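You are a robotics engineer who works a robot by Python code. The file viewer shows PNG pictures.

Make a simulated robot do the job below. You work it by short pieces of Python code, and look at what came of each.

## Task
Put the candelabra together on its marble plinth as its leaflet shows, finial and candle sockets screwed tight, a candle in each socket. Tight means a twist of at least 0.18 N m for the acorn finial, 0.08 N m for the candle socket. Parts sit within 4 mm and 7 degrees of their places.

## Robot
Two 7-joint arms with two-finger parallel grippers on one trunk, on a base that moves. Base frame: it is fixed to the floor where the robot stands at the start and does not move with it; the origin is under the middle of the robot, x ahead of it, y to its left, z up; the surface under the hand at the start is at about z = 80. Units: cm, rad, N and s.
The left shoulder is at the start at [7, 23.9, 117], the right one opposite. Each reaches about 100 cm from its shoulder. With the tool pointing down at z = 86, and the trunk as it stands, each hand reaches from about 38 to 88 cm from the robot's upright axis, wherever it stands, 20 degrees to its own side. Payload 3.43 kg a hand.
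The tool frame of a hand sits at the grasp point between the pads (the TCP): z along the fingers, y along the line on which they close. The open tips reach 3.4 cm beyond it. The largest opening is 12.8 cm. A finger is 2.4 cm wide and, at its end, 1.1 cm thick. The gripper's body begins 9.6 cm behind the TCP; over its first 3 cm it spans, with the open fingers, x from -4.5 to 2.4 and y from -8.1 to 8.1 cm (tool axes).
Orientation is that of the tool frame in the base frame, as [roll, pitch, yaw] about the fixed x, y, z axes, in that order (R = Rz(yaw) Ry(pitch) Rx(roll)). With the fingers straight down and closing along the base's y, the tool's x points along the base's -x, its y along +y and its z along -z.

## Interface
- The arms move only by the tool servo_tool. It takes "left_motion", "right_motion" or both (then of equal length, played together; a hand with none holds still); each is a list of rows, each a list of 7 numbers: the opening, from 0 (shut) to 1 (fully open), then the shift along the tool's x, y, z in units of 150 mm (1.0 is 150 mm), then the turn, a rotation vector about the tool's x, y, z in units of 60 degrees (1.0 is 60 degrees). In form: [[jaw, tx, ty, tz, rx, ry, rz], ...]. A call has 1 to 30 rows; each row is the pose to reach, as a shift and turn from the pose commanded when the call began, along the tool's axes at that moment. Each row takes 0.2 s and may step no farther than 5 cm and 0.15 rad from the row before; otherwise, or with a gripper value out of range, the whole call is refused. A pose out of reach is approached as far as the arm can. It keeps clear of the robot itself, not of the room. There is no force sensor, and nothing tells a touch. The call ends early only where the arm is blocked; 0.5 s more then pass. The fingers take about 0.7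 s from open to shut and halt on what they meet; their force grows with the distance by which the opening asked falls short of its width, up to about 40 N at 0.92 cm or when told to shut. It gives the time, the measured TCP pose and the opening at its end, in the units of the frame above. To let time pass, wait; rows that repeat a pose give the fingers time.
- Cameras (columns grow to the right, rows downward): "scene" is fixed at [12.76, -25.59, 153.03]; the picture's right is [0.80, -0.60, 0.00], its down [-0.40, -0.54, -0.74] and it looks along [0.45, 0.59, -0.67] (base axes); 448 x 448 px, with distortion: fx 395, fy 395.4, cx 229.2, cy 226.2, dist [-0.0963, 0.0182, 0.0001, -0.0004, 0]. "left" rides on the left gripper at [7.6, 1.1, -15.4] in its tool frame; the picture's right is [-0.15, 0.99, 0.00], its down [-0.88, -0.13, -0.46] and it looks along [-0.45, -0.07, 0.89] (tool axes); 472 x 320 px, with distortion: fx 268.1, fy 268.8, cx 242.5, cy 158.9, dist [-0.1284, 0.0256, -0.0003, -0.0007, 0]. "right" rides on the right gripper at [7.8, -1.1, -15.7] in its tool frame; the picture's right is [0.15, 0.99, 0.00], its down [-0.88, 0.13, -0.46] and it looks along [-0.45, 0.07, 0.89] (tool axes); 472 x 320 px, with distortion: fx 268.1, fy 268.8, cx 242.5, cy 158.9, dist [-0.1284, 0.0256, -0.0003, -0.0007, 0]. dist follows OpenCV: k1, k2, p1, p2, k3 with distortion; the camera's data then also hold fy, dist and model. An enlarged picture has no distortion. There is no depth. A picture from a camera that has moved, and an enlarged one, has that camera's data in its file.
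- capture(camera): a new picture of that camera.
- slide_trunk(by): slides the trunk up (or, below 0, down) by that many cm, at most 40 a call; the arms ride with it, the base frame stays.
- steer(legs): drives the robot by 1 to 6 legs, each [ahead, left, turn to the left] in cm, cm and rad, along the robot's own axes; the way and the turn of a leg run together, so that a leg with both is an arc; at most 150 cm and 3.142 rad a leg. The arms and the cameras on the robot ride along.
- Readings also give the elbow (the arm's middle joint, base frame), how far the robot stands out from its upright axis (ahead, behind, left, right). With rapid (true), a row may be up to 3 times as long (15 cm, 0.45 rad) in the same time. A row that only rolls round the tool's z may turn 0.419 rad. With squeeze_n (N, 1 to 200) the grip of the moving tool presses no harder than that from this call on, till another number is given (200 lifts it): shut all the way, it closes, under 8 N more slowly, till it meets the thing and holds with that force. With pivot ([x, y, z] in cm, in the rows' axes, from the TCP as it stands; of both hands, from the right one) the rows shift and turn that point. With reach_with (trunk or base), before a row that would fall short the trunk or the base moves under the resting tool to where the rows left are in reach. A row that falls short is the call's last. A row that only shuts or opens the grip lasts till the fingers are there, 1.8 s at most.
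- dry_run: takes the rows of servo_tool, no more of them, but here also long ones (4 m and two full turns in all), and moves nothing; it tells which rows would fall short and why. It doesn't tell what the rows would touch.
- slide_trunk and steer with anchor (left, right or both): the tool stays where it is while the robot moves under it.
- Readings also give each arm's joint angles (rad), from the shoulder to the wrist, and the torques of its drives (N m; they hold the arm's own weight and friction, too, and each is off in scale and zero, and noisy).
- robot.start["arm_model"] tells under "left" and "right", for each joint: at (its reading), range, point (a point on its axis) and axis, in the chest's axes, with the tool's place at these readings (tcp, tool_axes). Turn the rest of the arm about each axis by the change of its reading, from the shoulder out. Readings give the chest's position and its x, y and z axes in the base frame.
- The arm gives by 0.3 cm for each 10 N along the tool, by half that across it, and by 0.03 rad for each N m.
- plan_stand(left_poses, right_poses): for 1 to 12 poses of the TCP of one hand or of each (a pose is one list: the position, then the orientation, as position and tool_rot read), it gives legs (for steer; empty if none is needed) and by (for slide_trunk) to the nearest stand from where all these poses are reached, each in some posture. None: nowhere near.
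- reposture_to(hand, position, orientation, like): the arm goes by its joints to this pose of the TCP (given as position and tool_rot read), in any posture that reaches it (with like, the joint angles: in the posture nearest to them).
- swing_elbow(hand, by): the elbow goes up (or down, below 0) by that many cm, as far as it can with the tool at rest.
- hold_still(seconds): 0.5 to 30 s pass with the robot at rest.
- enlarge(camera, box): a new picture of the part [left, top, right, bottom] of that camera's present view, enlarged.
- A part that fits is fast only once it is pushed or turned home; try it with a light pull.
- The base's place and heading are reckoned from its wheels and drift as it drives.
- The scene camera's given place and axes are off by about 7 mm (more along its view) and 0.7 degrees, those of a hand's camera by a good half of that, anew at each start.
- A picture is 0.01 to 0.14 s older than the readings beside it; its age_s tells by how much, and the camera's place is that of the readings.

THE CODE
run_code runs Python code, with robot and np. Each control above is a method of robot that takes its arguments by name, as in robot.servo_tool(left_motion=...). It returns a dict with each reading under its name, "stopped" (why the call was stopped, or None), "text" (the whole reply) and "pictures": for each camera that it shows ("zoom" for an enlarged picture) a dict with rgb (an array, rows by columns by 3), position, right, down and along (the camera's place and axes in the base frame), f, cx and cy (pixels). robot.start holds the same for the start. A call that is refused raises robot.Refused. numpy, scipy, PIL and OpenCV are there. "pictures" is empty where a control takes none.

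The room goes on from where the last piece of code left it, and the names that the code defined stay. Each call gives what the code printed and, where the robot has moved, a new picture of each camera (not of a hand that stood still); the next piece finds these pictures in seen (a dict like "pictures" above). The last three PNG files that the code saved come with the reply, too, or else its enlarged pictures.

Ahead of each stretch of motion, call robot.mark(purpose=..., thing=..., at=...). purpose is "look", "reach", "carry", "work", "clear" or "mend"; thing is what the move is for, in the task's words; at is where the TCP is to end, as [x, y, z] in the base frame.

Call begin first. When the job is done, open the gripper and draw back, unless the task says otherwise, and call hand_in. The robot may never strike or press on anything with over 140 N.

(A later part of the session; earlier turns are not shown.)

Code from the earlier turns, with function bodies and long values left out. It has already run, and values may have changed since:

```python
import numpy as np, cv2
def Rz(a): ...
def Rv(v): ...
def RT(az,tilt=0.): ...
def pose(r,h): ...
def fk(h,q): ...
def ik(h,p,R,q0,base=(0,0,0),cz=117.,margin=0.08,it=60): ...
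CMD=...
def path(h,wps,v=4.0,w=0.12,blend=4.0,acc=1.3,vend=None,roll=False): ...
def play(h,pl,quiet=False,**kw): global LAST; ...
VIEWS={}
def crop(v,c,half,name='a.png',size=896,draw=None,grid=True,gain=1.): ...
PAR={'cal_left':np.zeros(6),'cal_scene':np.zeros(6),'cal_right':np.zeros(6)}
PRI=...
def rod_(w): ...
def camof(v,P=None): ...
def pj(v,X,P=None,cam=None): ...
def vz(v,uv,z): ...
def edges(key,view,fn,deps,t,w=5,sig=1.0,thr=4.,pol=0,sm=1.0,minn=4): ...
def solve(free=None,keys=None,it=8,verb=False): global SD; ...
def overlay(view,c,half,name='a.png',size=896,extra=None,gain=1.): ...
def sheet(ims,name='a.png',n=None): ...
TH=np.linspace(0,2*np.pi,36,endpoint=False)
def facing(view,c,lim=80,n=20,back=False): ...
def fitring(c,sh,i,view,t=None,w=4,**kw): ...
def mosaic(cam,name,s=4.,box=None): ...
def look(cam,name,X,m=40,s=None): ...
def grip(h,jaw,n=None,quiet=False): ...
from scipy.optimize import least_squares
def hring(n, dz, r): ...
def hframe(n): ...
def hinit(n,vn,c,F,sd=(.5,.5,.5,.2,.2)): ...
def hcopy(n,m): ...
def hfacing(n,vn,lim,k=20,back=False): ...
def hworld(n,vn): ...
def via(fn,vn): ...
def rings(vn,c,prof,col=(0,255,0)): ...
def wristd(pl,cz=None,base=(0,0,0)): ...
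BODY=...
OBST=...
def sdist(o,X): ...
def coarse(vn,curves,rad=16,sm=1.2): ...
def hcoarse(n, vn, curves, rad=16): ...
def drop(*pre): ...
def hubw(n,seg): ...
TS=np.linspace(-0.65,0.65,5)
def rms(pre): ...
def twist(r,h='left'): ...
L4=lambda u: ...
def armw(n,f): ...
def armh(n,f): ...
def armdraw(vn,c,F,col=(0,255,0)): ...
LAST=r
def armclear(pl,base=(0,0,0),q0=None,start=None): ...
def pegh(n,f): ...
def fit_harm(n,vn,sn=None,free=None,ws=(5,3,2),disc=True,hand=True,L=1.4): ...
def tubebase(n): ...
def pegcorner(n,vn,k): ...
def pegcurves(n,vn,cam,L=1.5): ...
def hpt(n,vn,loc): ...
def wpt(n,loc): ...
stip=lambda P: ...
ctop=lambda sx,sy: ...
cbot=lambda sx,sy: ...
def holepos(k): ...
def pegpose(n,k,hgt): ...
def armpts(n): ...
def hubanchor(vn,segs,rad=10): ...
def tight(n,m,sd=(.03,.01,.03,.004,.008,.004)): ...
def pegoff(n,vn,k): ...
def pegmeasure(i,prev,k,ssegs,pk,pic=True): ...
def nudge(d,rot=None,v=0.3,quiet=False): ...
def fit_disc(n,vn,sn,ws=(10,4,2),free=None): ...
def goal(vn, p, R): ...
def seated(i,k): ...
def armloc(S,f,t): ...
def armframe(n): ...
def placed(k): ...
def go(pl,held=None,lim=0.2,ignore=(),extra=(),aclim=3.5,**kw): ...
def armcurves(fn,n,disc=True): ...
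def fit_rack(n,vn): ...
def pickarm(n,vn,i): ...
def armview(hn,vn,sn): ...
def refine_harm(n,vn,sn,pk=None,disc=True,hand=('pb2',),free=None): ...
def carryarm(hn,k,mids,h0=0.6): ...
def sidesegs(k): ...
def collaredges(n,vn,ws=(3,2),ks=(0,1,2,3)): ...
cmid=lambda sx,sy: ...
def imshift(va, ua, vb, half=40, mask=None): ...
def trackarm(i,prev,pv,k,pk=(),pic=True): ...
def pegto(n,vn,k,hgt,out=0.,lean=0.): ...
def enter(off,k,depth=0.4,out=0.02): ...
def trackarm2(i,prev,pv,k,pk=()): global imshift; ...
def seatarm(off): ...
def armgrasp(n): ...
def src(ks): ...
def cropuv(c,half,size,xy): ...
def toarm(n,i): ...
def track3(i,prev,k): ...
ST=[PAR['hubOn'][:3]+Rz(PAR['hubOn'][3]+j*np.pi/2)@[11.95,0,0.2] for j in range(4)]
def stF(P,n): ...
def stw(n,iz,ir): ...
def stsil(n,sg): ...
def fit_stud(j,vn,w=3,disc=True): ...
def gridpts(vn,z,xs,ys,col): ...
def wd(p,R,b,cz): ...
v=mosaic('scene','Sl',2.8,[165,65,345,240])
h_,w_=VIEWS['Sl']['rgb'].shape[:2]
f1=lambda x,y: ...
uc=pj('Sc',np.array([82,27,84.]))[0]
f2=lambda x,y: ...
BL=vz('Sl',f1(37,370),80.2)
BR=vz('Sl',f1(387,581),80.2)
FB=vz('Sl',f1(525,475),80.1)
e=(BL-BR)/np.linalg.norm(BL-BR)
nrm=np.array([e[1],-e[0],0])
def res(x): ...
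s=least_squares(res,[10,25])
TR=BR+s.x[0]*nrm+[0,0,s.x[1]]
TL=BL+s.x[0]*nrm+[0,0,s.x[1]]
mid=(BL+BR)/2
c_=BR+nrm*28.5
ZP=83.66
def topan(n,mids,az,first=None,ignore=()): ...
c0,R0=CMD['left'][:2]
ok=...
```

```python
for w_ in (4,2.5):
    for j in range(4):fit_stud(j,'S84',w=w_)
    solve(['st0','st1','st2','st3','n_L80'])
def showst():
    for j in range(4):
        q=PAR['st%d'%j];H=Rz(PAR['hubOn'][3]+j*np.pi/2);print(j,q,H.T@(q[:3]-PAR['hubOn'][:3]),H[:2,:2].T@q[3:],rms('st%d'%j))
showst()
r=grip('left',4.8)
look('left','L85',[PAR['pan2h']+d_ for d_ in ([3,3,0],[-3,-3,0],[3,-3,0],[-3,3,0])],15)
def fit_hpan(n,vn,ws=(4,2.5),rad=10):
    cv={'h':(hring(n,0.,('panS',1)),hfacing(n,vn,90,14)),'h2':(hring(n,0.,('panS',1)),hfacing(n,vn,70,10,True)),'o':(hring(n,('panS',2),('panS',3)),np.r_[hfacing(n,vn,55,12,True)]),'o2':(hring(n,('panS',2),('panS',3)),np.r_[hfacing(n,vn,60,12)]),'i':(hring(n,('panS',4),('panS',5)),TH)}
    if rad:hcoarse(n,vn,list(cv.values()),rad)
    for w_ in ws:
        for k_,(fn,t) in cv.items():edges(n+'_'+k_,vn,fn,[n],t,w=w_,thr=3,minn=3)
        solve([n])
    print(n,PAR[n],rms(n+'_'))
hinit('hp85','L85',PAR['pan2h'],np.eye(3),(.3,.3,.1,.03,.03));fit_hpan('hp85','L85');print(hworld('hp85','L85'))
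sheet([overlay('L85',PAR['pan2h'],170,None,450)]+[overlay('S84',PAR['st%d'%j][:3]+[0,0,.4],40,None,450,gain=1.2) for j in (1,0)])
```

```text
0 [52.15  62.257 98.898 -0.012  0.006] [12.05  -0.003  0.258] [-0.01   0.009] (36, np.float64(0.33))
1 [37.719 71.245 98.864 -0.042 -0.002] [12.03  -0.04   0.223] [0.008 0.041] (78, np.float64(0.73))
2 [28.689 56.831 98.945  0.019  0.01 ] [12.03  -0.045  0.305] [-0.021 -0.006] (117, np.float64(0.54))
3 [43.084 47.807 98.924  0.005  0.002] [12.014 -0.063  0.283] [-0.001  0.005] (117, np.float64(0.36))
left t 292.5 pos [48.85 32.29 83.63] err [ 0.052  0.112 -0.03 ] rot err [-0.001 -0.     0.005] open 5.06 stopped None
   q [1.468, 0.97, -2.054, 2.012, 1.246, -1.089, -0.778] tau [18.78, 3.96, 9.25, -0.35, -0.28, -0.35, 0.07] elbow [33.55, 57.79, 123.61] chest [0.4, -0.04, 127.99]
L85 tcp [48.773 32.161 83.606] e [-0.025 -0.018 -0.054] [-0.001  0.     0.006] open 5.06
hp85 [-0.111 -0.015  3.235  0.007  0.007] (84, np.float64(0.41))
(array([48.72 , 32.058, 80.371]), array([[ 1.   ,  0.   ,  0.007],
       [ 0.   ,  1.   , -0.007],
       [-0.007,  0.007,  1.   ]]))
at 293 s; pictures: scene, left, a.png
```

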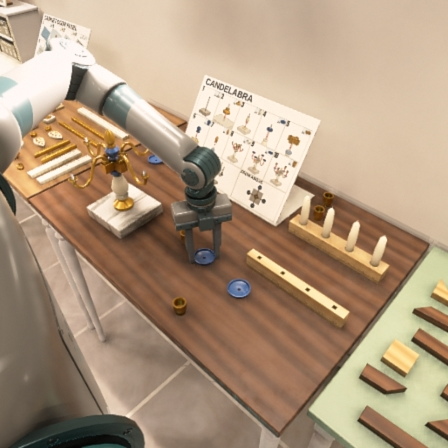

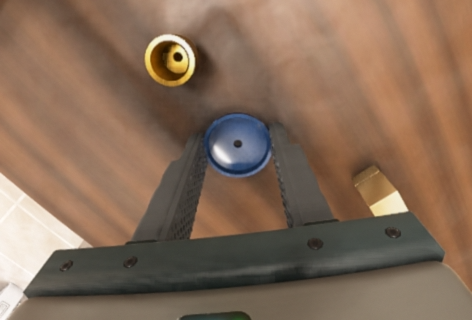

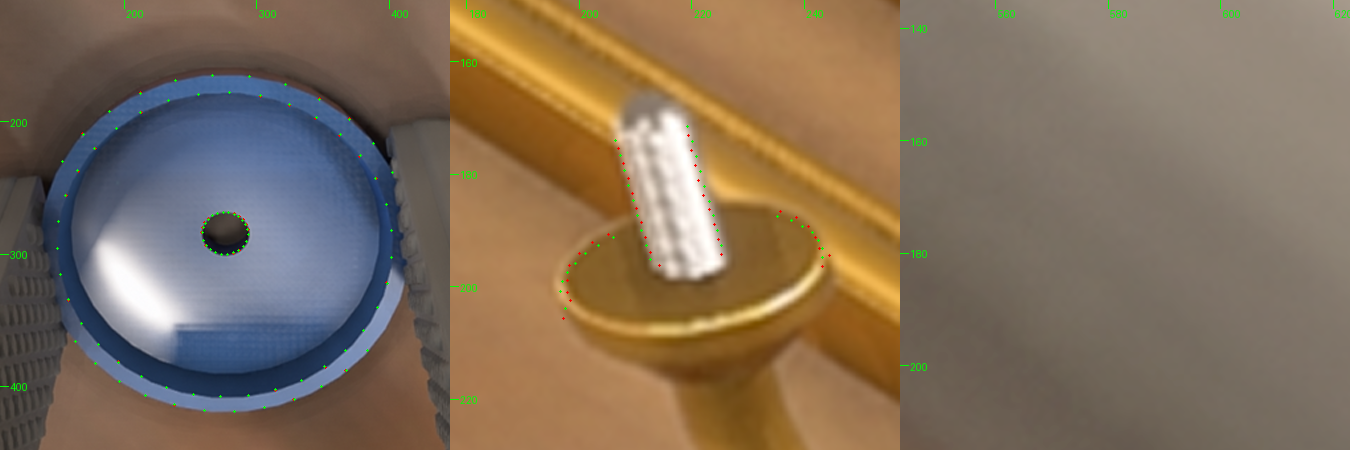

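```python
def panpts(n):
    X=np.vstack([np.stack([r_*np.cos(TH),r_*np.sin(TH),0*TH+z],1) for z,r_ in ((-.37,1.),(-.37,2.),(-.3,2.6),(.7,2.7))]);return X@hframe(n).T+PAR[n][:3]
def onstud(n,j,h,az,tilt=0,dz=-0.37,lean=None):
    # tool pose that puts the held thing's bottom (dz in its frame) h above the disc of stud j, along the stud
    q=PAR['st%d'%j];ax=rod_([q[3],q[4],0])[:,2] if lean is None else lean
    R=RT(az,tilt);a0=R@hframe(n)[:,2];c_=np.cross(a0,ax);R=Rv(c_/max(np.linalg.norm(c_),1e-9)*np.arcsin(np.linalg.norm(c_)))@R
    tipc=q[:3]+rod_([q[3],q[4],0])[:,2]*1.45
    return tipc+ax*(h-1.45)-R@(PAR[n][:3]+hframe(n)@[0,0,dz]),R
def studoff(n,vn,j,dz=-0.37):
    c,F=hworld(n,vn);q=PAR['st%d'%j];ax=rod_([q[3],q[4],0])[:,2];off=c+F@[0,0,dz]-(q[:3]+ax*1.45)
    print('bottom - tip',off,'axis',F[:2,2],'stud',ax[:2],'n',PAR['n_'+vn]);return off
HSEG=[(j,s) for j in range(4) for s in ('end','s+','s-')]
def lookpan(i,prev,j,others=()):
    vn,sn,n='L%d'%i,'S%d'%i,'hp%d'%i;q=PAR['st%d'%j][:3];tp=pose(LAST,'left')[0]
    look('left',vn,[q+d_ for d_ in ([3.5,3.5,2],[-3.5,-3.5,2],[3.5,-3.5,2],[-3.5,3.5,2])]+[PAR['hubOn'][:3]+d_ for d_ in ([4,4,0],[-4,-4,0],[4,-4,0],[-4,4,0])]+[PAR['st%d'%o][:3] for o in others],20)
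    look('scene',sn,[q+[0,0,5],q-[0,0,2]],24)
    hcopy(n,prev);PRI[n]=(PAR[n].copy(),np.array([.1,.05,.1,.02,.02]));fit_hpan(n,vn,rad=4)
    return n,vn,sn
UP=np.array([0,0,1.])
j=2;p_,R_=onstud('hp85',j,1.45+0.45,250,lean=UP);c0,R0=CMD['left'][:2]
pl=path('left',[(c0+[0,0,3],R0,None,1.5),(np.array([42,37,100.]),R0,None),(np.array([32,49.5,107.5]),R_,None),(p_+[0,0,2.2],R_,None,2.5),(p_,R_,None,0.8)],acc=0.8,w=0.14,blend=3);print(len(pl),wristd(pl))
del OBST['pan2h']
robot.mark(purpose='carry',thing='blue drip pan',at=[float(x) for x in p_-[0,0,1.8]])
if go(pl,panpts('hp85'),ignore=('table',)):
    hn,vn,sn=lookpan(86,'hp85',j);off=studoff(hn,vn,j)
    c,F=hworld(hn,vn);q=PAR['st%d'%j][:3]
    sheet([crop(vn,pj(vn,c)[0],60,None,400,rings(vn,q,[(1.45,.21),(1.37,.29)]),gain=1.3),crop(sn,pj(sn,q+[0,0,1.5])[0],90,None,400,rings(sn,q,[(0,1.07)])+rings(sn,c,[(0,.344),(.7,2.69)],(255,0,0)),gain=1.2),crop(vn,pj(vn,PAR['hubOn'][:3])[0],260,None,400,[(pj(vn,hubw('hubOn',s)(PAR,TS,None)),(0,255,0)) for s in HSEG])])
```

```text
20 (np.float64(35.5), np.float64(47.2))
clearance {'table': (0.08, 0), 'stud2': (0.44, 19), 'armOn2': (1.97, 18), 'armOnb2': (1.84, 19)}
arm clearance (7.2, 'stud3', 0) elbow zmin 122.9 end [ -3.9  65.  122.9] q end [ 1.96  1.92 -1.84  2.24  1.54 -1.72 -1.58] err 0.02
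20 rows: every row is in reach
left t 297.0 pos [ 28.74  57.02 104.43] err [ 0.006  0.092 -0.019] rot err [0.    0.004 0.003] open 5.06 stopped None
   q [1.944, 1.932, -1.833, 2.26, 1.531, -1.714, -1.576] tau [1.28, -6.01, 9.52, -1.75, -0.42, -0.17, -0.02] elbow [-3.86, 65.2, 123.47] chest [0.25, 0.01, 128.39]
L86 tcp [ 28.634  57.01  104.343] e [-0.101  0.082 -0.107] [0.002 0.004 0.004] open 5.06
hp86 [-0.109 -0.016  3.238  0.005  0.012] (82, np.float64(0.38))
bottom - tip [-0.114  0.09   0.34 ] axis [ 0.008 -0.   ] stud [ 0.01  -0.019] n [0. 0. 0. 0. 0. 0.]
at 297 s; pictures: scene, left, a.png
```

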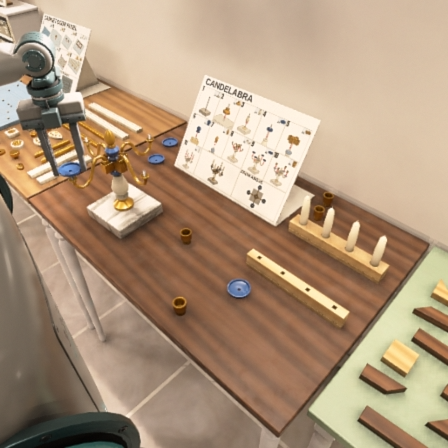

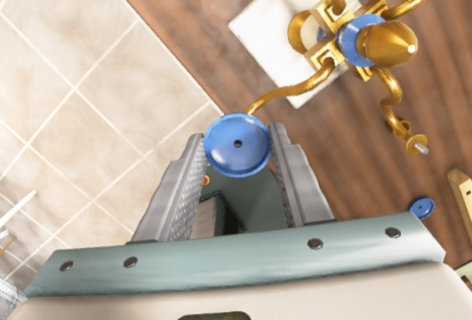

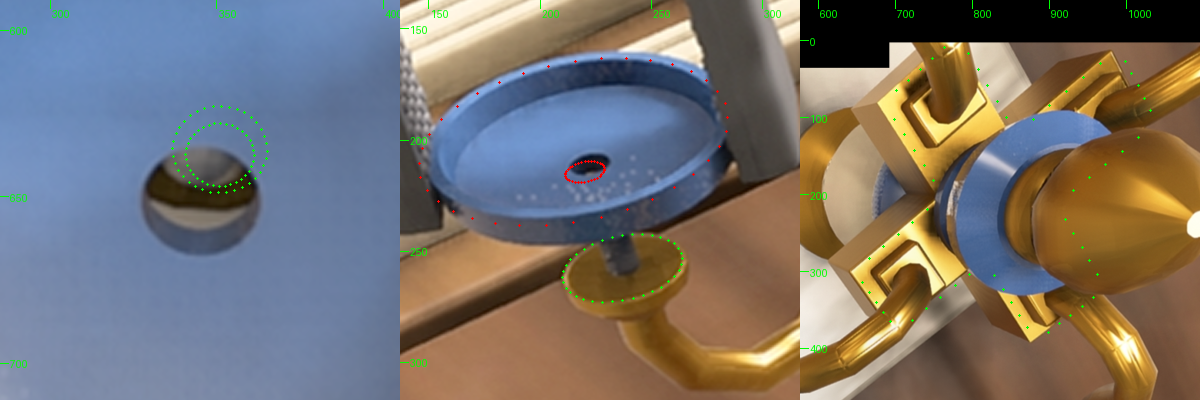

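```python
def pan_scene(n,vn,sn,ws=(5,3,2),free=None):
    for w_ in ws:
        c,F=hworld(n,vn);d=F.T@(camof(sn)[0]-c);a=np.arctan2(d[1],d[0])
        edges(n+'_so',sn,via(hring(n,('panS',2),('panS',3)),vn),[n,'n_'+vn],a+np.pi+np.radians(np.linspace(-65,65,16)),w=w_,thr=2)
        edges(n+'_si',sn,via(hring(n,('panS',4),('panS',5)),vn),[n,'n_'+vn],a+np.radians(np.linspace(-70,70,14)),w=min(w_,3),thr=1.5)
        edges(n+'_sh',sn,via(hring(n,0.,('panS',1)),vn),[n,'n_'+vn],a+np.radians(np.linspace(-180,160,12)),w=min(w_,3),thr=2)
        solve(free or ['n_'+vn])
def panpic(hn,vn,sn,j):
    c,F=hworld(hn,vn);q=PAR['st%d'%j];tipc=q[:3]+rod_([q[3],q[4],0])[:,2]*1.45
    sheet([overlay(vn,c,40,None,400,rings(vn,tipc,[(0,.21),(-.08,.29)],(0,255,255)),gain=1.3),overlay(sn,q[:3]+[0,0,1.5],90,None,400,rings(sn,q[:3],[(0,1.07)],(0,255,255)),gain=1.2),overlay(vn,PAR['hubOn'][:3],260,None,400)])
segs=[(2,'end'),(2,'s+'),(2,'s-'),(1,'end'),(1,'s+'),(3,'end'),(3,'s-'),(0,'s+')]
print(hubanchor(vn,segs,14),PAR['n_'+vn]);studoff(hn,vn,j)
pan_scene(hn,vn,sn);off=studoff(hn,vn,j);print(rms(hn+'_s'))
panpic(hn,vn,sn,j)
```

```text
[-9.  1.] [ 0.131 -0.045  0.049 -0.    -0.001  0.   ]
bottom - tip [0.019 0.044 0.389] axis [0.007 0.   ] stud [ 0.01  -0.019] n [ 0.131 -0.045  0.049 -0.    -0.001  0.   ]
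bottom - tip [0.037 0.027 0.327] axis [0.007 0.001] stud [ 0.01  -0.019] n [ 0.149 -0.06  -0.013 -0.001 -0.001  0.001]
(35, np.float64(0.98))
at 297 s; pictures: a.png
```

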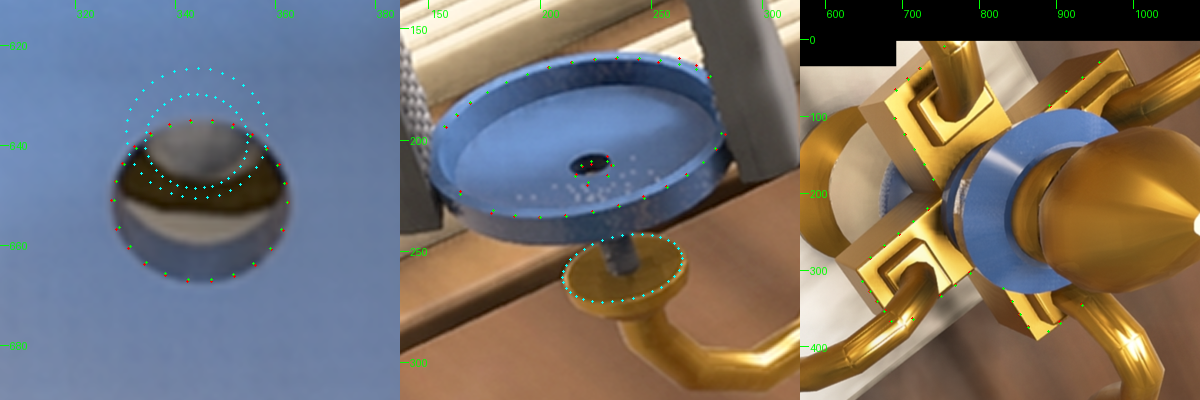

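```python
def pan_scene(n,vn,sn,ws=(2.5,2),free=None,rad=8):
    drop(n+'_s');c,F=hworld(n,vn);d=F.T@(camof(sn)[0]-c);a=np.arctan2(d[1],d[0])
    cv={'so':(via(hring(n,('panS',2),('panS',3)),vn),a+np.pi+np.radians(np.linspace(-65,65,16))),'si':(via(hring(n,('panS',4),('panS',5)),vn),a+np.radians(np.linspace(-60,60,12))),'sh':(via(hring(n,0.,('panS',1)),vn),a+np.radians(np.linspace(-180,160,18))),'sj':(via(hring(n,('panS',4),('panS',5)),vn),a+np.pi+np.radians(np.linspace(-60,60,12)))}
    dd=coarse(sn,list(cv.values()),rad);u=pj(sn,c)[0];J=np.stack([(pj(sn,c+0.01*e_)[0]-u)/0.01 for e_ in np.eye(3)],1);PAR['n_'+vn][:3]+=np.linalg.pinv(J)@dd
    for w_ in ws:
        for k_,(fn,t) in cv.items():edges(n+'_'+k_,sn,fn,[n,'n_'+vn],t,w=w_,thr=1.5)
        solve(free or ['n_'+vn])
    return dd
print(pan_scene(hn,vn,sn));off=studoff(hn,vn,j);print(rms(hn+'_s'),rms('hubOn'))
panpic(hn,vn,sn,j)
```

```text
[-3. -3.]
bottom - tip [-0.002  0.069  0.482] axis [0.008 0.001] stud [ 0.01  -0.019] n [ 0.111 -0.016  0.142 -0.001 -0.     0.   ]
(58, np.float64(0.27)) (931, np.float64(0.81))
at 297 s; pictures: a.png
```

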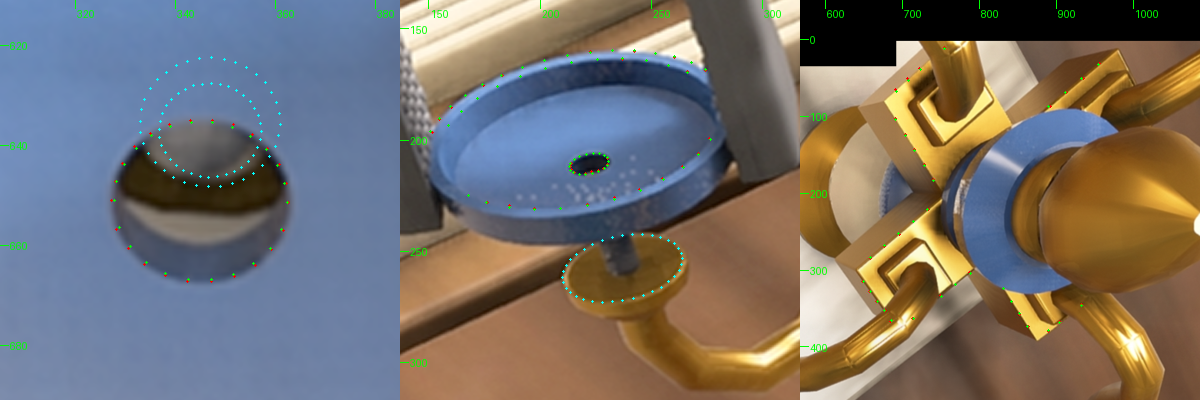

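```python
def lower(off,depth,v=0.3):
    c0=CMD['left'][0].copy();d=np.r_[-off[:2],0]
    return play('left',path('left',[(c0+d+[0,0,-0.1],None,None,0.2),(c0+d+[0,0,-off[2]-depth],None,None,v)],acc=0.3,blend=0.02))
robot.mark(purpose='carry',thing='blue drip pan',at=[28.7,56.9,102.6])
lower(np.array([0.03,0.035,0.48]),0.55)
hn,vn,sn=lookpan(87,hn,j);print(hubanchor(vn,segs,14),PAR['n_'+vn]);print(pan_scene(hn,vn,sn));off=studoff(hn,vn,j);panpic(hn,vn,sn,j)
```

```text
left t 298.5 pos [ 28.55  57.01 103.23] err [-0.154  0.117 -0.189] rot err [0.002 0.001 0.005] open 5.06 stopped None
   q [1.946, 1.939, -1.861, 2.262, 1.511, -1.695, -1.58] tau [1.55, -7.02, 9.7, -1.69, -0.35, -0.25, 0.09] elbow [-4.1, 65.13, 122.88] chest [0.23, 0.14, 128.15]
L87 tcp [ 28.594  57.012 103.221] e [-0.11   0.119 -0.198] [0.003 0.001 0.005] open 5.06
hp87 [-0.104 -0.019  3.233  0.009  0.012] (83, np.float64(0.38))
[-6.  0.] [ 0.088 -0.045  0.006 -0.    -0.     0.   ]
[-2. -3.]
bottom - tip [-0.1    0.098 -0.619] axis [ 0.007 -0.004] stud [ 0.01  -0.019] n [ 0.048  0.     0.157 -0.001  0.    -0.   ]
at 299 s; pictures: scene, left, a.png
```

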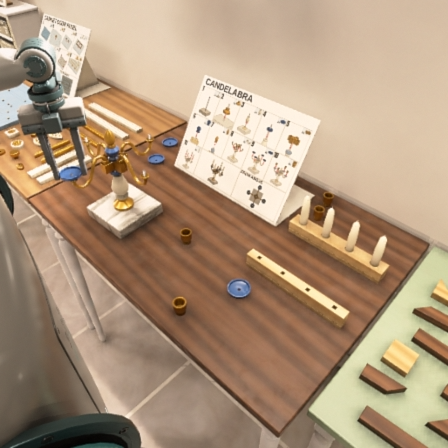

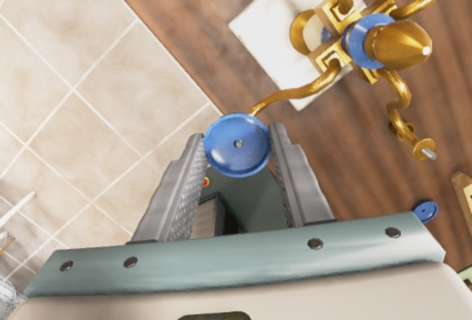

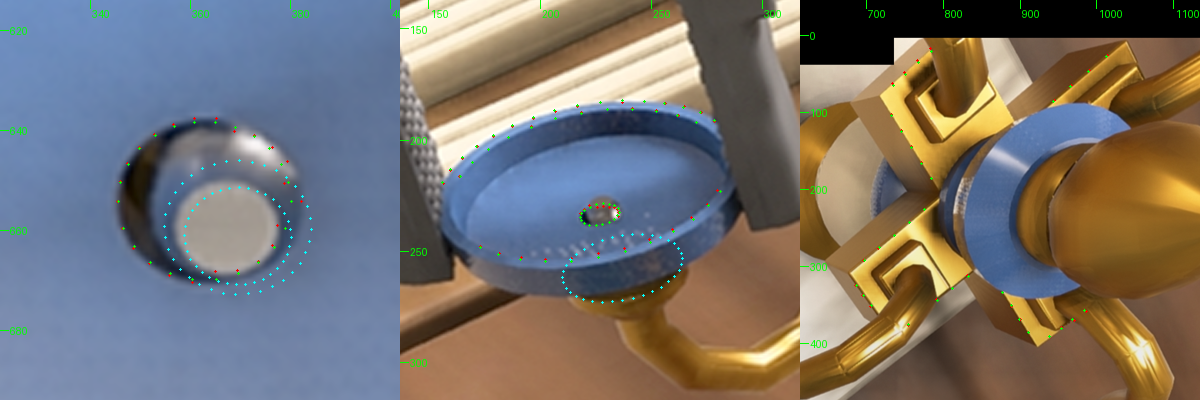

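```python
nudge(np.array([0.06,-0.05,-(1.45+off[2])+0.03]),v=0.4)
robot.mark(purpose='clear',thing='blue drip pan',at=[28.7,56.9,102.6])
grip('left',6.8)
def panseat(i,j):
    vn,sn='L%d'%i,'S%d'%i;q=PAR['st%d'%j][:3];n='panOn%d'%j
    look('left',vn,[q+d_ for d_ in ([3.,3.,1],[-3.,-3.,1],[3.,-3.,1],[-3.,3.,1])],10);look('scene',sn,[q+[0,0,4],q-[0,0,2]],24)
    c=q+[0,0,0.37];OBST[n]=('c',q[0],q[1],2.75,98.8,100.1)
    sheet([crop(vn,pj(vn,c)[0],170,None,450,rings(vn,c,[(0,.344),(.7,2.69),(1.08,.21)])),crop(sn,pj(sn,c)[0],85,None,450,rings(sn,c,[(0,.344),(.7,2.69),(1.08,.21)]),gain=1.2)])
panseat(88,2)
```

```text
left t 299.6 pos [ 28.69  56.79 102.66] err [-0.074 -0.053  0.041] rot err [0.003 0.002 0.003] open 5.06 stopped None
   q [1.936, 1.936, -1.878, 2.262, 1.497, -1.672, -1.574] tau [0.94, -6.77, 9.98, -1.74, -0.35, -0.2, 0.01] elbow [-4.01, 65.22, 122.92] chest [0.21, 0.14, 128.16]
left t 300.2 pos [ 28.74  56.77 102.66] err [-0.024 -0.073  0.041] rot err [0.001 0.002 0.003] open 6.79 stopped None
   q [1.936, 1.934, -1.878, 2.262, 1.499, -1.672, -1.573] tau [1.09, -6.33, 10.0, -1.51, -0.25, -0.26, 0.06] elbow [-4.2, 64.94, 122.59] chest [0.21, 0.13, 128.16]
L88 tcp [ 28.759  56.761 102.584] e [-0.005 -0.082 -0.035] [0.002 0.004 0.004] open 6.79
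at 300 s; pictures: scene, left, a.png
```

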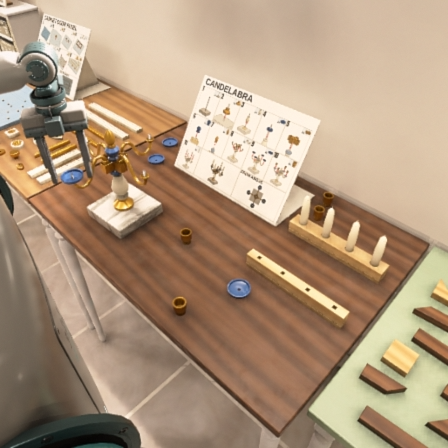

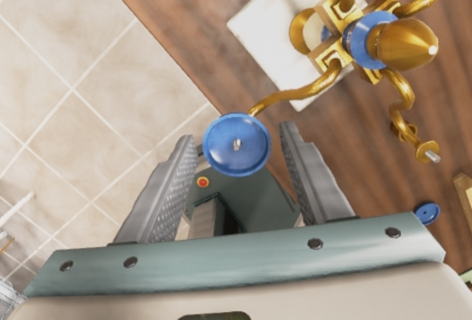

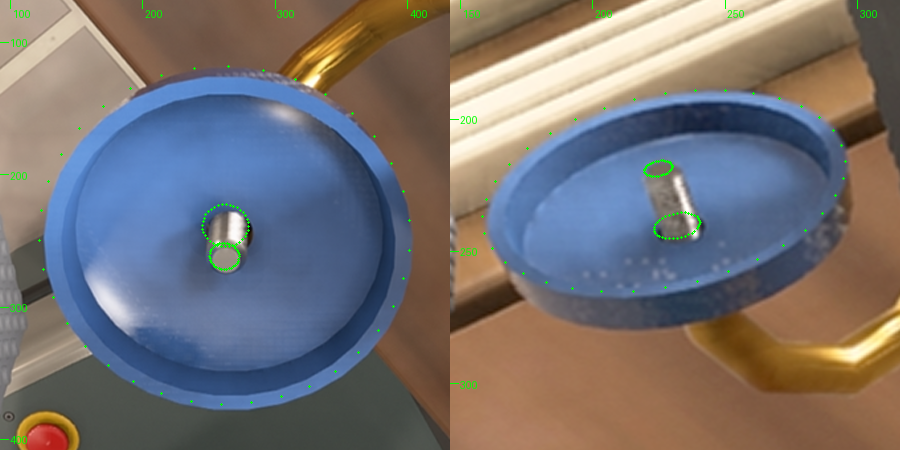

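```python
c0,R0=CMD['left'][:2];ZP=83.64
ok=topan('pan1h',[(c0+[0,0,3.5],R0,7.0,2.0),(c0+[3,-10,5],RT(250,0),7.4),(np.array([46,24,96.]),RT(250,0),7.4)],250,ignore=('panOn2',))
def grippan(n,i):
    vn='L%d'%i;r=grip('left',4.8)
    look('left',vn,[PAR[n]+d_ for d_ in ([3,3,0],[-3,-3,0],[3,-3,0],[-3,3,0])],15)
    hinit('hp%d'%i,vn,PAR[n],np.eye(3),(.3,.3,.1,.03,.03));fit_hpan('hp%d'%i,vn);print(hworld('hp%d'%i,vn)[0]);del OBST[n];return 'hp%d'%i,vn
if ok and abs(LAST['left_position'][2]-ZP)<0.2:
    hn,vn=grippan('pan1h',89)
    look('scene','S89',ST+[x+[0,0,3] for x in ST],30)
    sheet([overlay(vn,PAR['pan1h'],170,None,450)]+[crop('S89',pj('S89',PAR['st%d'%j][:3]+[0,0,.4])[0],40,None,450,rings('S89',PAR['st%d'%j][:3],[(0,1.07),(1.45,.21)]),gain=1.2) for j in (1,3)])
```

```text
23 (np.float64(33.2), np.float64(47.8))
clearance {'armOn2': (1.38, 1), 'armOnb2': (0.61, 0), 'panOn2': (0.57, 0), 'pan1h': (1.01, 22), 'table': (0.09, 22), 'rackA': (1.81, 22)}
arm clearance (11.2, 'finOn', 22) elbow zmin 122.2 end [ 41.3  48.3 122.2] q end [ 1.43  0.68 -2.01  1.98  1.24 -1.14 -0.53] err 0.02
23 rows: every row is in reach
left t 305.3 pos [49.86 19.06 83.64] err [ 0.178 -0.153  0.   ] rot err [-0.     0.002  0.003] open 7.38 stopped None
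   q [1.424, 0.686, -1.991, 1.998, 1.229, -1.161, -0.508] tau [21.92, 3.71, 9.52, 0.04, -0.41, -0.25, 0.04] elbow [41.54, 48.59, 121.68] chest [0.4, 0.01, 128.24]
left t 305.9 pos [49.87 19.08 83.66] err [ 0.188 -0.133  0.02 ] rot err [0.002 0.003 0.003] open 5.26 stopped None
   q [1.424, 0.686, -1.991, 1.998, 1.23, -1.161, -0.508] tau [22.38, 2.82, 9.32, -0.11, -0.23, -0.34, 0.01] elbow [41.54, 48.59, 121.68] chest [0.41, 0.01, 128.24]
L89 tcp [49.736 19.101 83.621] e [ 0.055 -0.112 -0.019] [0.002 0.003 0.004] open 5.26
hp89 [-0.013 -0.01   3.29   0.01   0.004] (83, np.float64(0.4))
[49.714 19.098 80.331]
at 306 s; pictures: scene, left, a.png
```

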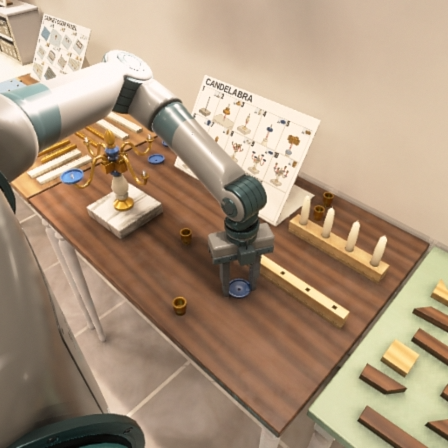

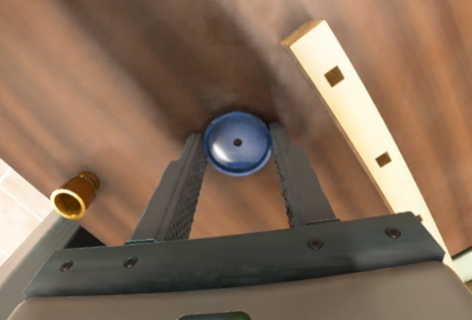

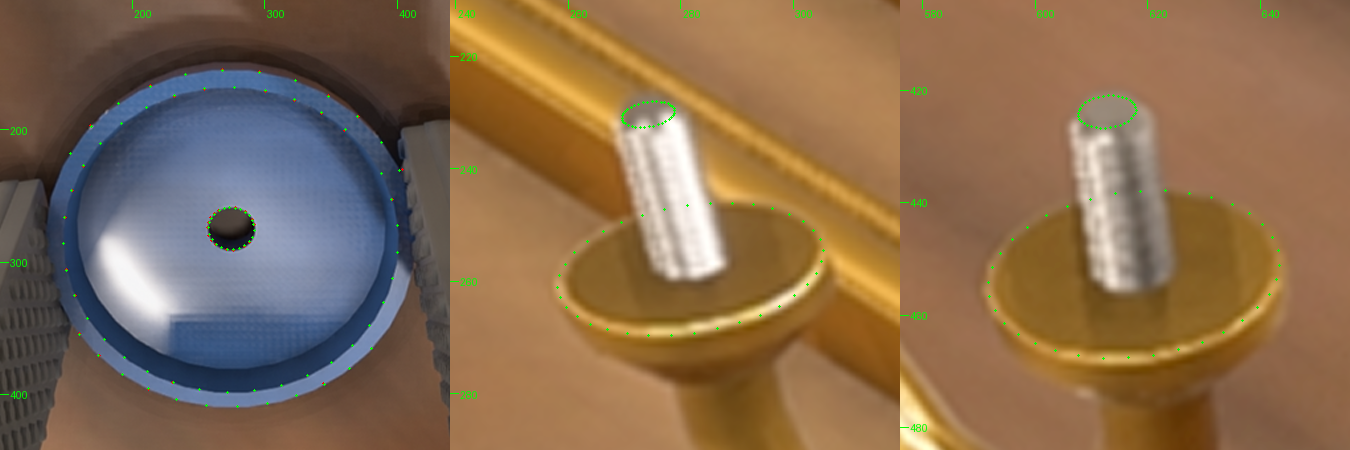

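```python
PAR['st2'][3:]=0
j=3;p_,R_=onstud(hn,j,1.45+0.42,250,lean=UP);c0,R0=CMD['left'][:2]
pl=path('left',[(c0+[0,0,3],R0,None,1.5),(np.array([47,30,100.]),R0,None),(p_+[0.6,-3,3.2],R_,None,3),(p_+[0,0,1.8],R_,None,2.),(p_,R_,None,0.8)],acc=0.8,w=0.14,blend=3);print(len(pl),wristd(pl))
robot.mark(purpose='carry',thing='blue drip pan',at=[float(x) for x in p_-[0,0,1.8]])
if go(pl,panpts(hn),ignore=('table',)):
    hn,vn,sn=lookpan(90,hn,j)
    segs=[(3,'end'),(3,'s+'),(3,'s-'),(0,'end'),(0,'s-'),(2,'end'),(2,'s+')]
    print(hubanchor(vn,segs,14),PAR['n_'+vn]);studoff(hn,vn,j);print(pan_scene(hn,vn,sn));off=studoff(hn,vn,j);panpic(hn,vn,sn,j)
```

```text
20 (np.float64(40.5), np.float64(47.6))
clearance {'table': (-0.0, 0), 'stud3': (0.39, 19), 'armOnb3': (1.79, 19)}
arm clearance (10.9, 'finOn', 0) elbow zmin 122.1 end [ 14.4  65.9 129.8] q end [ 1.87  1.46 -1.91  2.12  1.59 -1.51 -1.26] err 0.02
20 rows: every row is in reach
left t 310.5 pos [ 43.06  47.97 104.46] err [-0.035  0.133  0.006] rot err [0.005 0.004 0.003] open 5.26 stopped None
   q [1.862, 1.47, -1.887, 2.143, 1.585, -1.531, -1.25] tau [10.86, -3.85, 10.25, -2.75, -0.42, -0.19, -0.02] elbow [14.51, 66.07, 129.43] chest [0.31, 0.01, 128.15]
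L90 tcp [ 43.006  47.929 104.479] e [-0.09   0.092  0.025] [0.005 0.004 0.003] open 5.26
hp90 [-0.019 -0.013  3.311  0.007  0.006] (83, np.float64(0.47))
[-4.  0.] [ 0.052 -0.021 -0.055 -0.    -0.    -0.   ]
bottom - tip [-0.056  0.081  0.369] axis [ 0.005 -0.001] stud [ 0.002 -0.005] n [ 0.052 -0.021 -0.055 -0.    -0.    -0.   ]
[ 0. -3.]
bottom - tip [-0.025  0.076  0.516] axis [0.005 0.001] stud [ 0.002 -0.005] n [ 0.082 -0.021  0.091 -0.002 -0.001 -0.001]
at 311 s; pictures: scene, left, a.png
```

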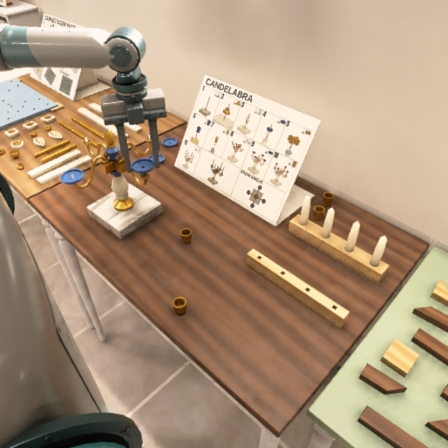

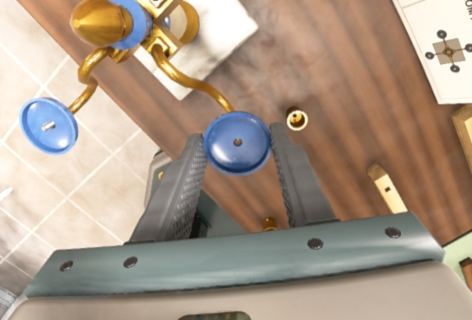

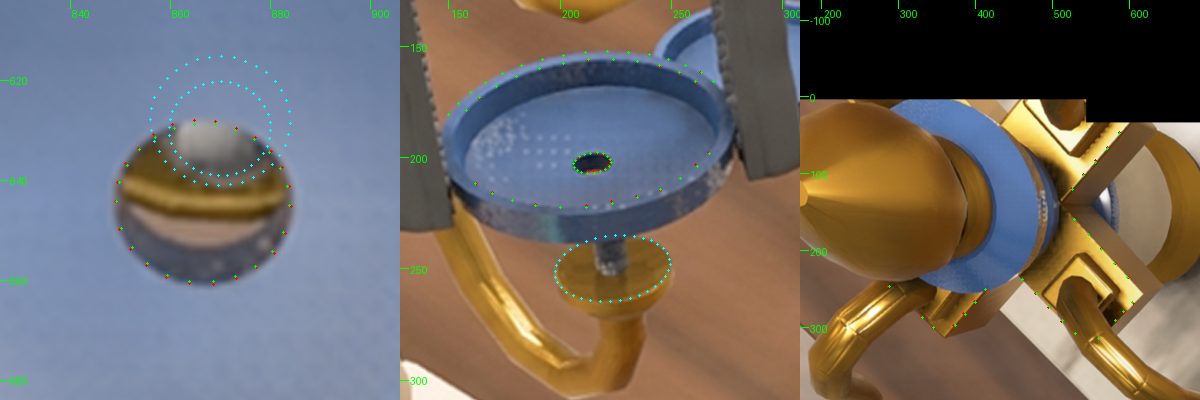

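```python
def setpan(i,hn,j,off,segs):
    h0=PAR[hn].copy();robot.mark(purpose='carry',thing='blue drip pan',at=[float(x) for x in CMD['left'][0]-[0,0,1.9]])
    lower(off,0.55)
    hn,vn,sn=lookpan(i,hn,j);print(hubanchor(vn,segs,14),PAR['n_'+vn]);o1=studoff(hn,vn,j)
    if abs(PAR[hn][2]-h0[2])<0.08 and np.abs(PAR[hn][3:]-h0[3:]).max()<0.03:
        nudge(np.array([-0.5*o1[0],-0.5*o1[1],-(1.45-0.55)+0.03]),v=0.4)
        robot.mark(purpose='clear',thing='blue drip pan',at=[float(x) for x in CMD['left'][0]])
        grip('left',6.8);panseat(i+1,j);return True
    panpic(hn,vn,sn,j)
setpan(91,hn,j,np.array([-0.04,0.06,0.5]),segs)
```

```text
left t 311.9 pos [ 43.2   47.81 103.46] err [0.065 0.033 0.056] rot err [-0.002  0.     0.003] open 5.26 stopped None
   q [1.84, 1.47, -1.895, 2.143, 1.567, -1.499, -1.246] tau [10.97, -3.63, 10.09, -1.79, -0.31, -0.08, 0.03] elbow [14.51, 66.22, 129.37] chest [0.3, 0.03, 128.16]
L91 tcp [ 43.136  47.764 103.436] e [ 0.001 -0.013  0.032] [-0.001 -0.     0.002] open 5.26
hp91 [-0.022 -0.01   3.319  0.005  0.003] (81, np.float64(0.36))
[-3.  1.] [ 0.038 -0.007 -0.032 -0.    -0.     0.   ]
bottom - tip [ 0.078 -0.096 -0.659] axis [-0.002  0.007] stud [ 0.002 -0.005] n [ 0.038 -0.007 -0.032 -0.    -0.     0.   ]
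left t 312.9 pos [ 43.06  48.03 102.47] err [-0.036  0.205 -0.064] rot err [-0.003 -0.     0.002] open 5.26 stopped None
   q [1.824, 1.473, -1.901, 2.142, 1.553, -1.482, -1.253] tau [10.97, -3.71, 10.28, -2.57, -0.5, -0.21, 0.06] elbow [14.15, 66.48, 128.97] chest [0.31, 0.0, 128.16]
left t 313.4 pos [ 43.11  48.01 102.46] err [ 0.014  0.185 -0.074] rot err [-0.003 -0.     0.002] open 6.82 stopped None
   q [1.824, 1.47, -1.901, 2.14, 1.555, -1.482, -1.251] tau [10.83, -3.76, 10.64, -2.02, -0.31, -0.32, 0.05] elbow [14.41, 65.98, 128.85] chest [0.31, 0.02, 128.15]
L92 tcp [ 43.075  47.964 102.476] e [-0.021  0.139 -0.058] [-0.002  0.001  0.003] open 6.82
at 313 s; pictures: scene, left, a.png
```

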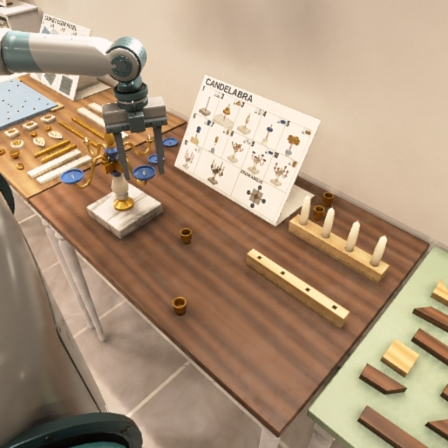

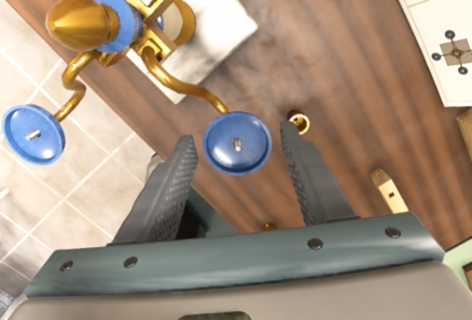

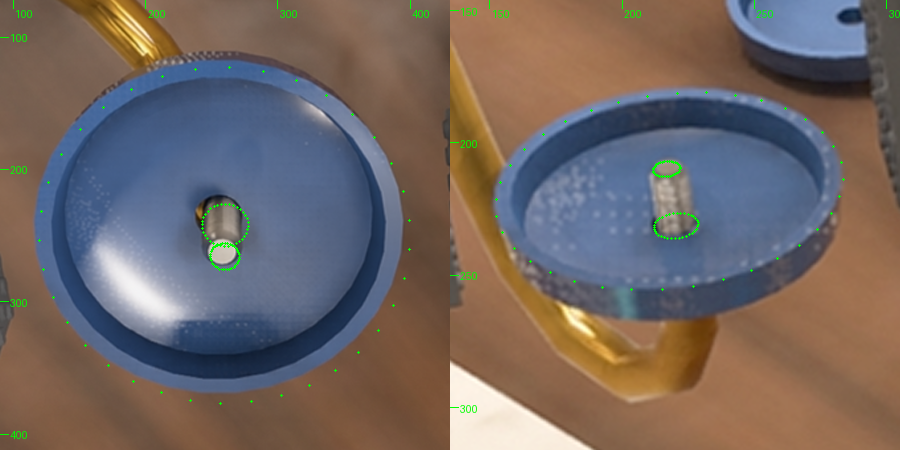

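```python
print([j_['range'] for j_ in robot.start['arm_model']['left']['joints']] if 'joints' in robot.start['arm_model']['left'] else robot.start['arm_model']['left'])
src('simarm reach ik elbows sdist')
print(BODY.min(0),BODY.max(0),len(BODY))
for z in (-9.6,-12,-14,-16,-18,-20,-23,-26):
    m=abs(BODY[:,2]-z)<0.8
    if m.any():print(z,BODY[m].min(0)[:2],BODY[m].max(0)[:2])
```

```text
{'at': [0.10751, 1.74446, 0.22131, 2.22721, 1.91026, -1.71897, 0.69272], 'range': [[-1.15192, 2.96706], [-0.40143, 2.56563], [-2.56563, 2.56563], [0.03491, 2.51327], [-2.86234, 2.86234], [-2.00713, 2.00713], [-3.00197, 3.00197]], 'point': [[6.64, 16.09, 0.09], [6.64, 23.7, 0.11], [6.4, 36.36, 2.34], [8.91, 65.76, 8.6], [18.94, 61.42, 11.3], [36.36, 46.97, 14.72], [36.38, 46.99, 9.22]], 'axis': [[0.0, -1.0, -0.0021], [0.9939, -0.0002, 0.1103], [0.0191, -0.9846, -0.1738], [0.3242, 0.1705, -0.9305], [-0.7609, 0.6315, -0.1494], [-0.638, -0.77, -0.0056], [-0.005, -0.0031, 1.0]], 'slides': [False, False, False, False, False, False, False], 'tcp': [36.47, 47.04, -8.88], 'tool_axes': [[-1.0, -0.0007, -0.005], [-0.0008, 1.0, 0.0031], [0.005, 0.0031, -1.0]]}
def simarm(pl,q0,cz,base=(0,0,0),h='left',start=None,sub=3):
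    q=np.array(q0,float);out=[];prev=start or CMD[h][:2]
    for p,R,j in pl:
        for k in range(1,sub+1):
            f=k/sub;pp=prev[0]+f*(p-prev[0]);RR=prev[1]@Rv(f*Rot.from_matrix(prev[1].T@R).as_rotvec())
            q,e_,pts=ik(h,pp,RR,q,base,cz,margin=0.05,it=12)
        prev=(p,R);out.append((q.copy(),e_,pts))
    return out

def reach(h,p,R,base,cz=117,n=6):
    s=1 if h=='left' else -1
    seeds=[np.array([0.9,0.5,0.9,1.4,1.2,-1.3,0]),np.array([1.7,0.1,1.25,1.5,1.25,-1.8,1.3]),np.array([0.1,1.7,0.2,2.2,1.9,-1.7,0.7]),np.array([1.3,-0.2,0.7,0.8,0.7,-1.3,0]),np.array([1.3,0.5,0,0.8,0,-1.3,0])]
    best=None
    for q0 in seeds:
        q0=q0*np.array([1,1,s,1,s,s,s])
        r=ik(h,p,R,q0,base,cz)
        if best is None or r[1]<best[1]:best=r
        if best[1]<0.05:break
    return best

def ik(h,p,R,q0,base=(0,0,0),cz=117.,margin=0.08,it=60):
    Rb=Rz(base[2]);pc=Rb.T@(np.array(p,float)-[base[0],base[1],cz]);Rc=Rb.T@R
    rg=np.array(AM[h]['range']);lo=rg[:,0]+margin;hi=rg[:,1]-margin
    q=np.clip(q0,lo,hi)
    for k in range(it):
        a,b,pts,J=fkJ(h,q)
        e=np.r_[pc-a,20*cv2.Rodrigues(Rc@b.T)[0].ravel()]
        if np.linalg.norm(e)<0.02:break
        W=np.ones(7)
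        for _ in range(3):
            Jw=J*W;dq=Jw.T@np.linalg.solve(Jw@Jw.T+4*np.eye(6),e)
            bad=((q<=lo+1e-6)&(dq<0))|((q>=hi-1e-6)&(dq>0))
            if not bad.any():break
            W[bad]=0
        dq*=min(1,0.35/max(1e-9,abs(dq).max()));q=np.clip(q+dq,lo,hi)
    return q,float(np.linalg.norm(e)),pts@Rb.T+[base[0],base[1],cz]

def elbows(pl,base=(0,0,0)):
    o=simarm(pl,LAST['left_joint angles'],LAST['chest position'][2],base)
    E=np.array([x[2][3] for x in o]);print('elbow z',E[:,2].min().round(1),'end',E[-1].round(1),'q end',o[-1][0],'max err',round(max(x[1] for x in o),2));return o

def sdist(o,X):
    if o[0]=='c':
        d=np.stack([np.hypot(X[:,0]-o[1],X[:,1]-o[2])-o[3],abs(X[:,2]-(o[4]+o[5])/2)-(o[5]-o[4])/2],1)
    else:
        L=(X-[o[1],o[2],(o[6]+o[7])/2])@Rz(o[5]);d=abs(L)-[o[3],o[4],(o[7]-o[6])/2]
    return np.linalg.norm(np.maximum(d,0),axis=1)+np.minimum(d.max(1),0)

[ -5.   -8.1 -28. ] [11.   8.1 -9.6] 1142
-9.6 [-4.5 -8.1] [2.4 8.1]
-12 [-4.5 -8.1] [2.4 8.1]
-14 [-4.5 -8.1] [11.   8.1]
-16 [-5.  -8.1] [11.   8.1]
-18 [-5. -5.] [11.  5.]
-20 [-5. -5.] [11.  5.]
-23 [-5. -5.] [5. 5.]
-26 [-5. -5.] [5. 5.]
at 313 s; pictures: none, as the robot has not moved
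```

```python
def armd(pts,obst=None,skip=()):
    X=np.vstack([np.linspace(pts[1],pts[3],10),np.linspace(pts[3],pts[5],12)]);rr=np.r_[np.full(10,7.),np.linspace(7,5,12)]
    return min((round(float((sdist(o,X)-rr).min()),1),n) for n,o in (obst or OBST).items() if n not in skip and n!='wall')
def losd(pts,X):
    c=camof('S89')[0];L=np.linspace(c,X,60);A=np.vstack([np.linspace(pts[1],pts[3],10),np.linspace(pts[3],pts[5],12)])
    return round(float(np.linalg.norm(L[:,None]-A[None],axis=2).min()-7),1)
KEY={'pan3':([60.49,78.37,83.64],235,0),'pan4':([69.61,85.03,83.8],227,-12),'k0':([52.15,62.26,103.5],250,0),'k1':([37.7,71.25,103.5],250,0),'k2':([28.7,56.8,103.5],250,0),'k3':([43.1,47.8,103.5],250,0),'sA':([35.62,22.17,85],250,0),'sB':([48.44,40.04,85],250,0),'sD':([82.96,26.22,85],100,0),'sC':([88.9,28.3,85],55,15),'c4':([79.5,4,92],10,0),'k2c':([28.7,56.8,111],250,0)}
qc=np.array(LAST['left_joint angles'])
for base in ((1.25,6.2,-0.3),(0,10,-0.35),(1.25,13,-0.3),(6,8,0)):
    print('BASE',base,(Rz(base[2])@[7,23.9,0])[:2]+base[:2])
    for nm,(p,az,t) in KEY.items():
        out=[]
        for cz in (112,118,124,130,136,142):
            q0=qc.copy();q0[6]=(np.radians(az-250)-1.25+np.pi)%(2*np.pi)-np.pi
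            if p[0]>58:q0[:6]=[1.55,0.3,-1.9,1.2,1.8,-1.3]
            q,e_,pts=ik('left',p,RT(az,t),q0,base,cz)
            out.append('-' if e_>0.1 else 'q4 %.1f d%.0f l%.0f'%(q[3],armd(pts)[0],losd(pts,np.array(p)-[0,0,3])))
        print(' ',nm,' | '.join(out))
```

```text
BASE (1.25, 6.2, -0.3) [15.    26.964]
  pan3 q4 1.1 d3 l14 | q4 1.0 d5 l14 | q4 1.0 d8 l14 | q4 0.8 d9 l14 | q4 0.6 d9 l15 | -
  pan4 q4 0.6 d-1 l11 | q4 0.5 d1 l11 | - | - | - | -
  k0 q4 1.8 d9 l14 | q4 1.8 d9 l14 | q4 1.9 d12 l13 | q4 1.9 d15 l13 | q4 1.8 d17 l15 | q4 1.8 d18 l16
  k1 q4 1.8 d15 l10 | q4 1.9 d17 l7 | q4 1.9 d17 l5 | q4 1.9 d18 l5 | q4 1.9 d18 l7 | q4 1.8 d18 l11
  k2 q4 2.4 d18 l4 | q4 2.4 d18 l2 | - | - | q4 2.4 d18 l8 | q4 2.4 d18 l13
  k3 q4 2.3 d8 l13 | q4 2.4 d10 l12 | q4 2.4 d12 l12 | q4 2.4 d15 l13 | q4 2.4 d17 l15 | q4 2.3 d18 l15
  sA - | - | - | - | q4 2.4 d12 l9 | q4 2.2 d14 l9
  sB q4 2.4 d-1 l12 | q4 2.3 d1 l12 | q4 2.3 d4 l12 | q4 2.2 d6 l12 | q4 2.1 d6 l12 | q4 1.9 d6 l12
  sD q4 1.1 d2 l13 | q4 1.1 d2 l14 | q4 1.0 d2 l14 | q4 0.9 d2 l14 | q4 0.7 d2 l14 | q4 0.4 d2 l14
  sC q4 1.0 d3 l10 | q4 0.9 d3 l10 | q4 0.8 d4 l10 | q4 0.7 d4 l10 | q4 0.4 d4 l10 | -
  c4 q4 1.1 d17 l13 | q4 1.1 d18 l13 | q4 1.1 d18 l13 | q4 1.0 d18 l13 | q4 0.9 d18 l13 | q4 0.7 d18 l13
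  k2c q4 2.2 d20 l7 | q4 2.3 d22 l4 | q4 2.4 d24 l2 | - | - | q4 2.4 d25 l10
BASE (0, 10, -0.35) [14.771 30.051]
  pan3 q4 1.2 d2 l14 | q4 1.2 d7 l15 | q4 1.1 d9 l15 | q4 1.0 d10 l15 | q4 0.8 d10 l15 | q4 0.6 d10 l15
  pan4 q4 0.8 d1 l12 | q4 0.7 d4 l13 | q4 0.6 d6 l13 | q4 0.3 d4 l12 | - | -
  k0 q4 1.8 d8 l15 | q4 1.9 d10 l15 | q4 1.9 d12 l14 | q4 1.9 d15 l15 | q4 1.9 d17 l16 | q4 1.8 d18 l16
  k1 q4 1.9 d14 l10 | q4 2.0 d17 l7 | q4 2.0 d17 l6 | q4 2.0 d18 l6 | q4 2.0 d18 l9 | q4 1.9 d18 l13
  k2 q4 2.4 d17 l4 | - | - | - | - | q4 2.4 d18 l15
  k3 q4 2.3 d8 l14 | q4 2.4 d9 l13 | q4 2.4 d12 l13 | q4 2.4 d15 l15 | q4 2.4 d17 l15 | q4 2.3 d18 l15
  sA - | - | - | - | q4 2.4 d12 l9 | q4 2.2 d13 l9
  sB q4 2.4 d-2 l12 | q4 2.3 d1 l12 | q4 2.3 d4 l12 | q4 2.2 d6 l12 | q4 2.1 d6 l12 | q4 2.0 d6 l12
  sD q4 1.1 d2 l14 | q4 1.1 d2 l14 | q4 1.0 d2 l14 | q4 0.9 d2 l14 | q4 0.7 d2 l14 | q4 0.4 d2 l14
  sC q4 0.9 d3 l10 | q4 0.9 d3 l10 | q4 0.8 d4 l10 | q4 0.6 d4 l10 | q4 0.2 d5 l9 | -
  c4 q4 1.0 d16 l13 | q4 1.0 d18 l13 | q4 1.0 d18 l13 | q4 0.9 d18 l13 | q4 0.8 d18 l13 | q4 0.6 d18 l13
  k2c q4 2.3 d18 l7 | q4 2.4 d21 l3 | - | - | - | -
BASE (1.25, 13, -0.3) [15.    33.764]
  pan3 q4 1.3 d4 l15 | q4 1.3 d7 l15 | q4 1.2 d10 l15 | q4 1.1 d10 l15 | q4 1.0 d10 l15 | q4 0.8 d10 l15
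  pan4 q4 1.0 d4 l13 | q4 0.9 d7 l13 | q4 0.9 d7 l13 | q4 0.7 d7 l13 | q4 0.4 d7 l13 | -
  k0 q4 1.9 d8 l15 | q4 2.0 d11 l15 | q4 2.0 d13 l16 | q4 2.0 d16 l16 | q4 2.0 d17 l16 | q4 1.9 d18 l16
  k1 q4 2.0 d13 l9 | q4 2.1 d16 l7 | q4 2.1 d17 l6 | q4 2.1 d18 l8 | q4 2.1 d18 l11 | q4 2.0 d18 l15
  k2 - | - | - | - | - | -
  k3 q4 2.4 d7 l14 | - | - | - | - | q4 2.4 d18 l15
  sA - | - | - | - | q4 2.4 d11 l9 | q4 2.2 d12 l9
  sB q4 2.4 d-2 l12 | q4 2.4 d1 l12 | q4 2.3 d4 l12 | q4 2.2 d6 l12 | q4 2.1 d6 l12 | q4 2.0 d6 l12
  sD q4 1.1 d2 l14 | q4 1.1 d2 l14 | q4 1.0 d2 l14 | q4 0.9 d2 l14 | q4 0.7 d2 l14 | q4 0.4 d2 l14
  sC q4 0.9 d3 l10 | q4 0.9 d3 l10 | q4 0.8 d3 l10 | q4 0.6 d4 l10 | - | -
  c4 q4 0.9 d14 l13 | q4 0.9 d18 l13 | q4 0.9 d18 l13 | q4 0.8 d18 l13 | q4 0.7 d18 l13 | q4 0.4 d18 l13
  k2c q4 2.4 d16 l6 | - | - | - | - | -
BASE (6, 8, 0) [13.  31.9]
  pan3 q4 1.2 d5 l15 | q4 1.2 d8 l15 | q4 1.1 d9 l15 | q4 1.0 d10 l15 | q4 0.8 d10 l15 | q4 0.6 d9 l15
  pan4 q4 0.8 d2 l12 | q4 0.7 d4 l13 | q4 0.6 d5 l13 | q4 0.3 d4 l12 | - | -
  k0 q4 1.8 d10 l15 | q4 1.9 d13 l16 | q4 1.9 d15 l16 | q4 1.9 d16 l16 | q4 1.9 d17 l16 | q4 1.8 d18 l16
  k1 q4 1.9 d15 l11 | q4 2.0 d17 l8 | q4 2.0 d18 l8 | q4 2.0 d18 l9 | q4 2.0 d18 l11 | q4 1.9 d18 l15
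  k2 - | - | - | - | - | -
  k3 q4 2.3 d10 l15 | q4 2.4 d13 l15 | q4 2.4 d15 l15 | q4 2.4 d16 l15 | q4 2.4 d17 l15 | q4 2.3 d18 l15
  sA - | - | - | - | q4 2.3 d8 l9 | q4 2.2 d10 l9
  sB q4 2.3 d-0 l12 | q4 2.3 d2 l12 | q4 2.2 d4 l12 | q4 2.2 d6 l12 | q4 2.1 d6 l12 | q4 1.9 d6 l12
  sD q4 1.0 d2 l13 | q4 0.9 d2 l14 | q4 0.9 d2 l14 | q4 0.7 d2 l14 | q4 0.5 d2 l14 | -
  sC q4 0.8 d3 l9 | q4 0.7 d4 l10 | q4 0.6 d4 l10 | q4 0.3 d4 l9 | - | -
  c4 q4 0.9 d16 l12 | q4 0.9 d18 l13 | q4 0.8 d18 l13 | q4 0.7 d18 l13 | q4 0.6 d18 l13 | -
  k2c q4 2.3 d18 l8 | q4 2.4 d20 l5 | - | - | - | -
at 313 s; pictures: none, as the robot has not moved
```

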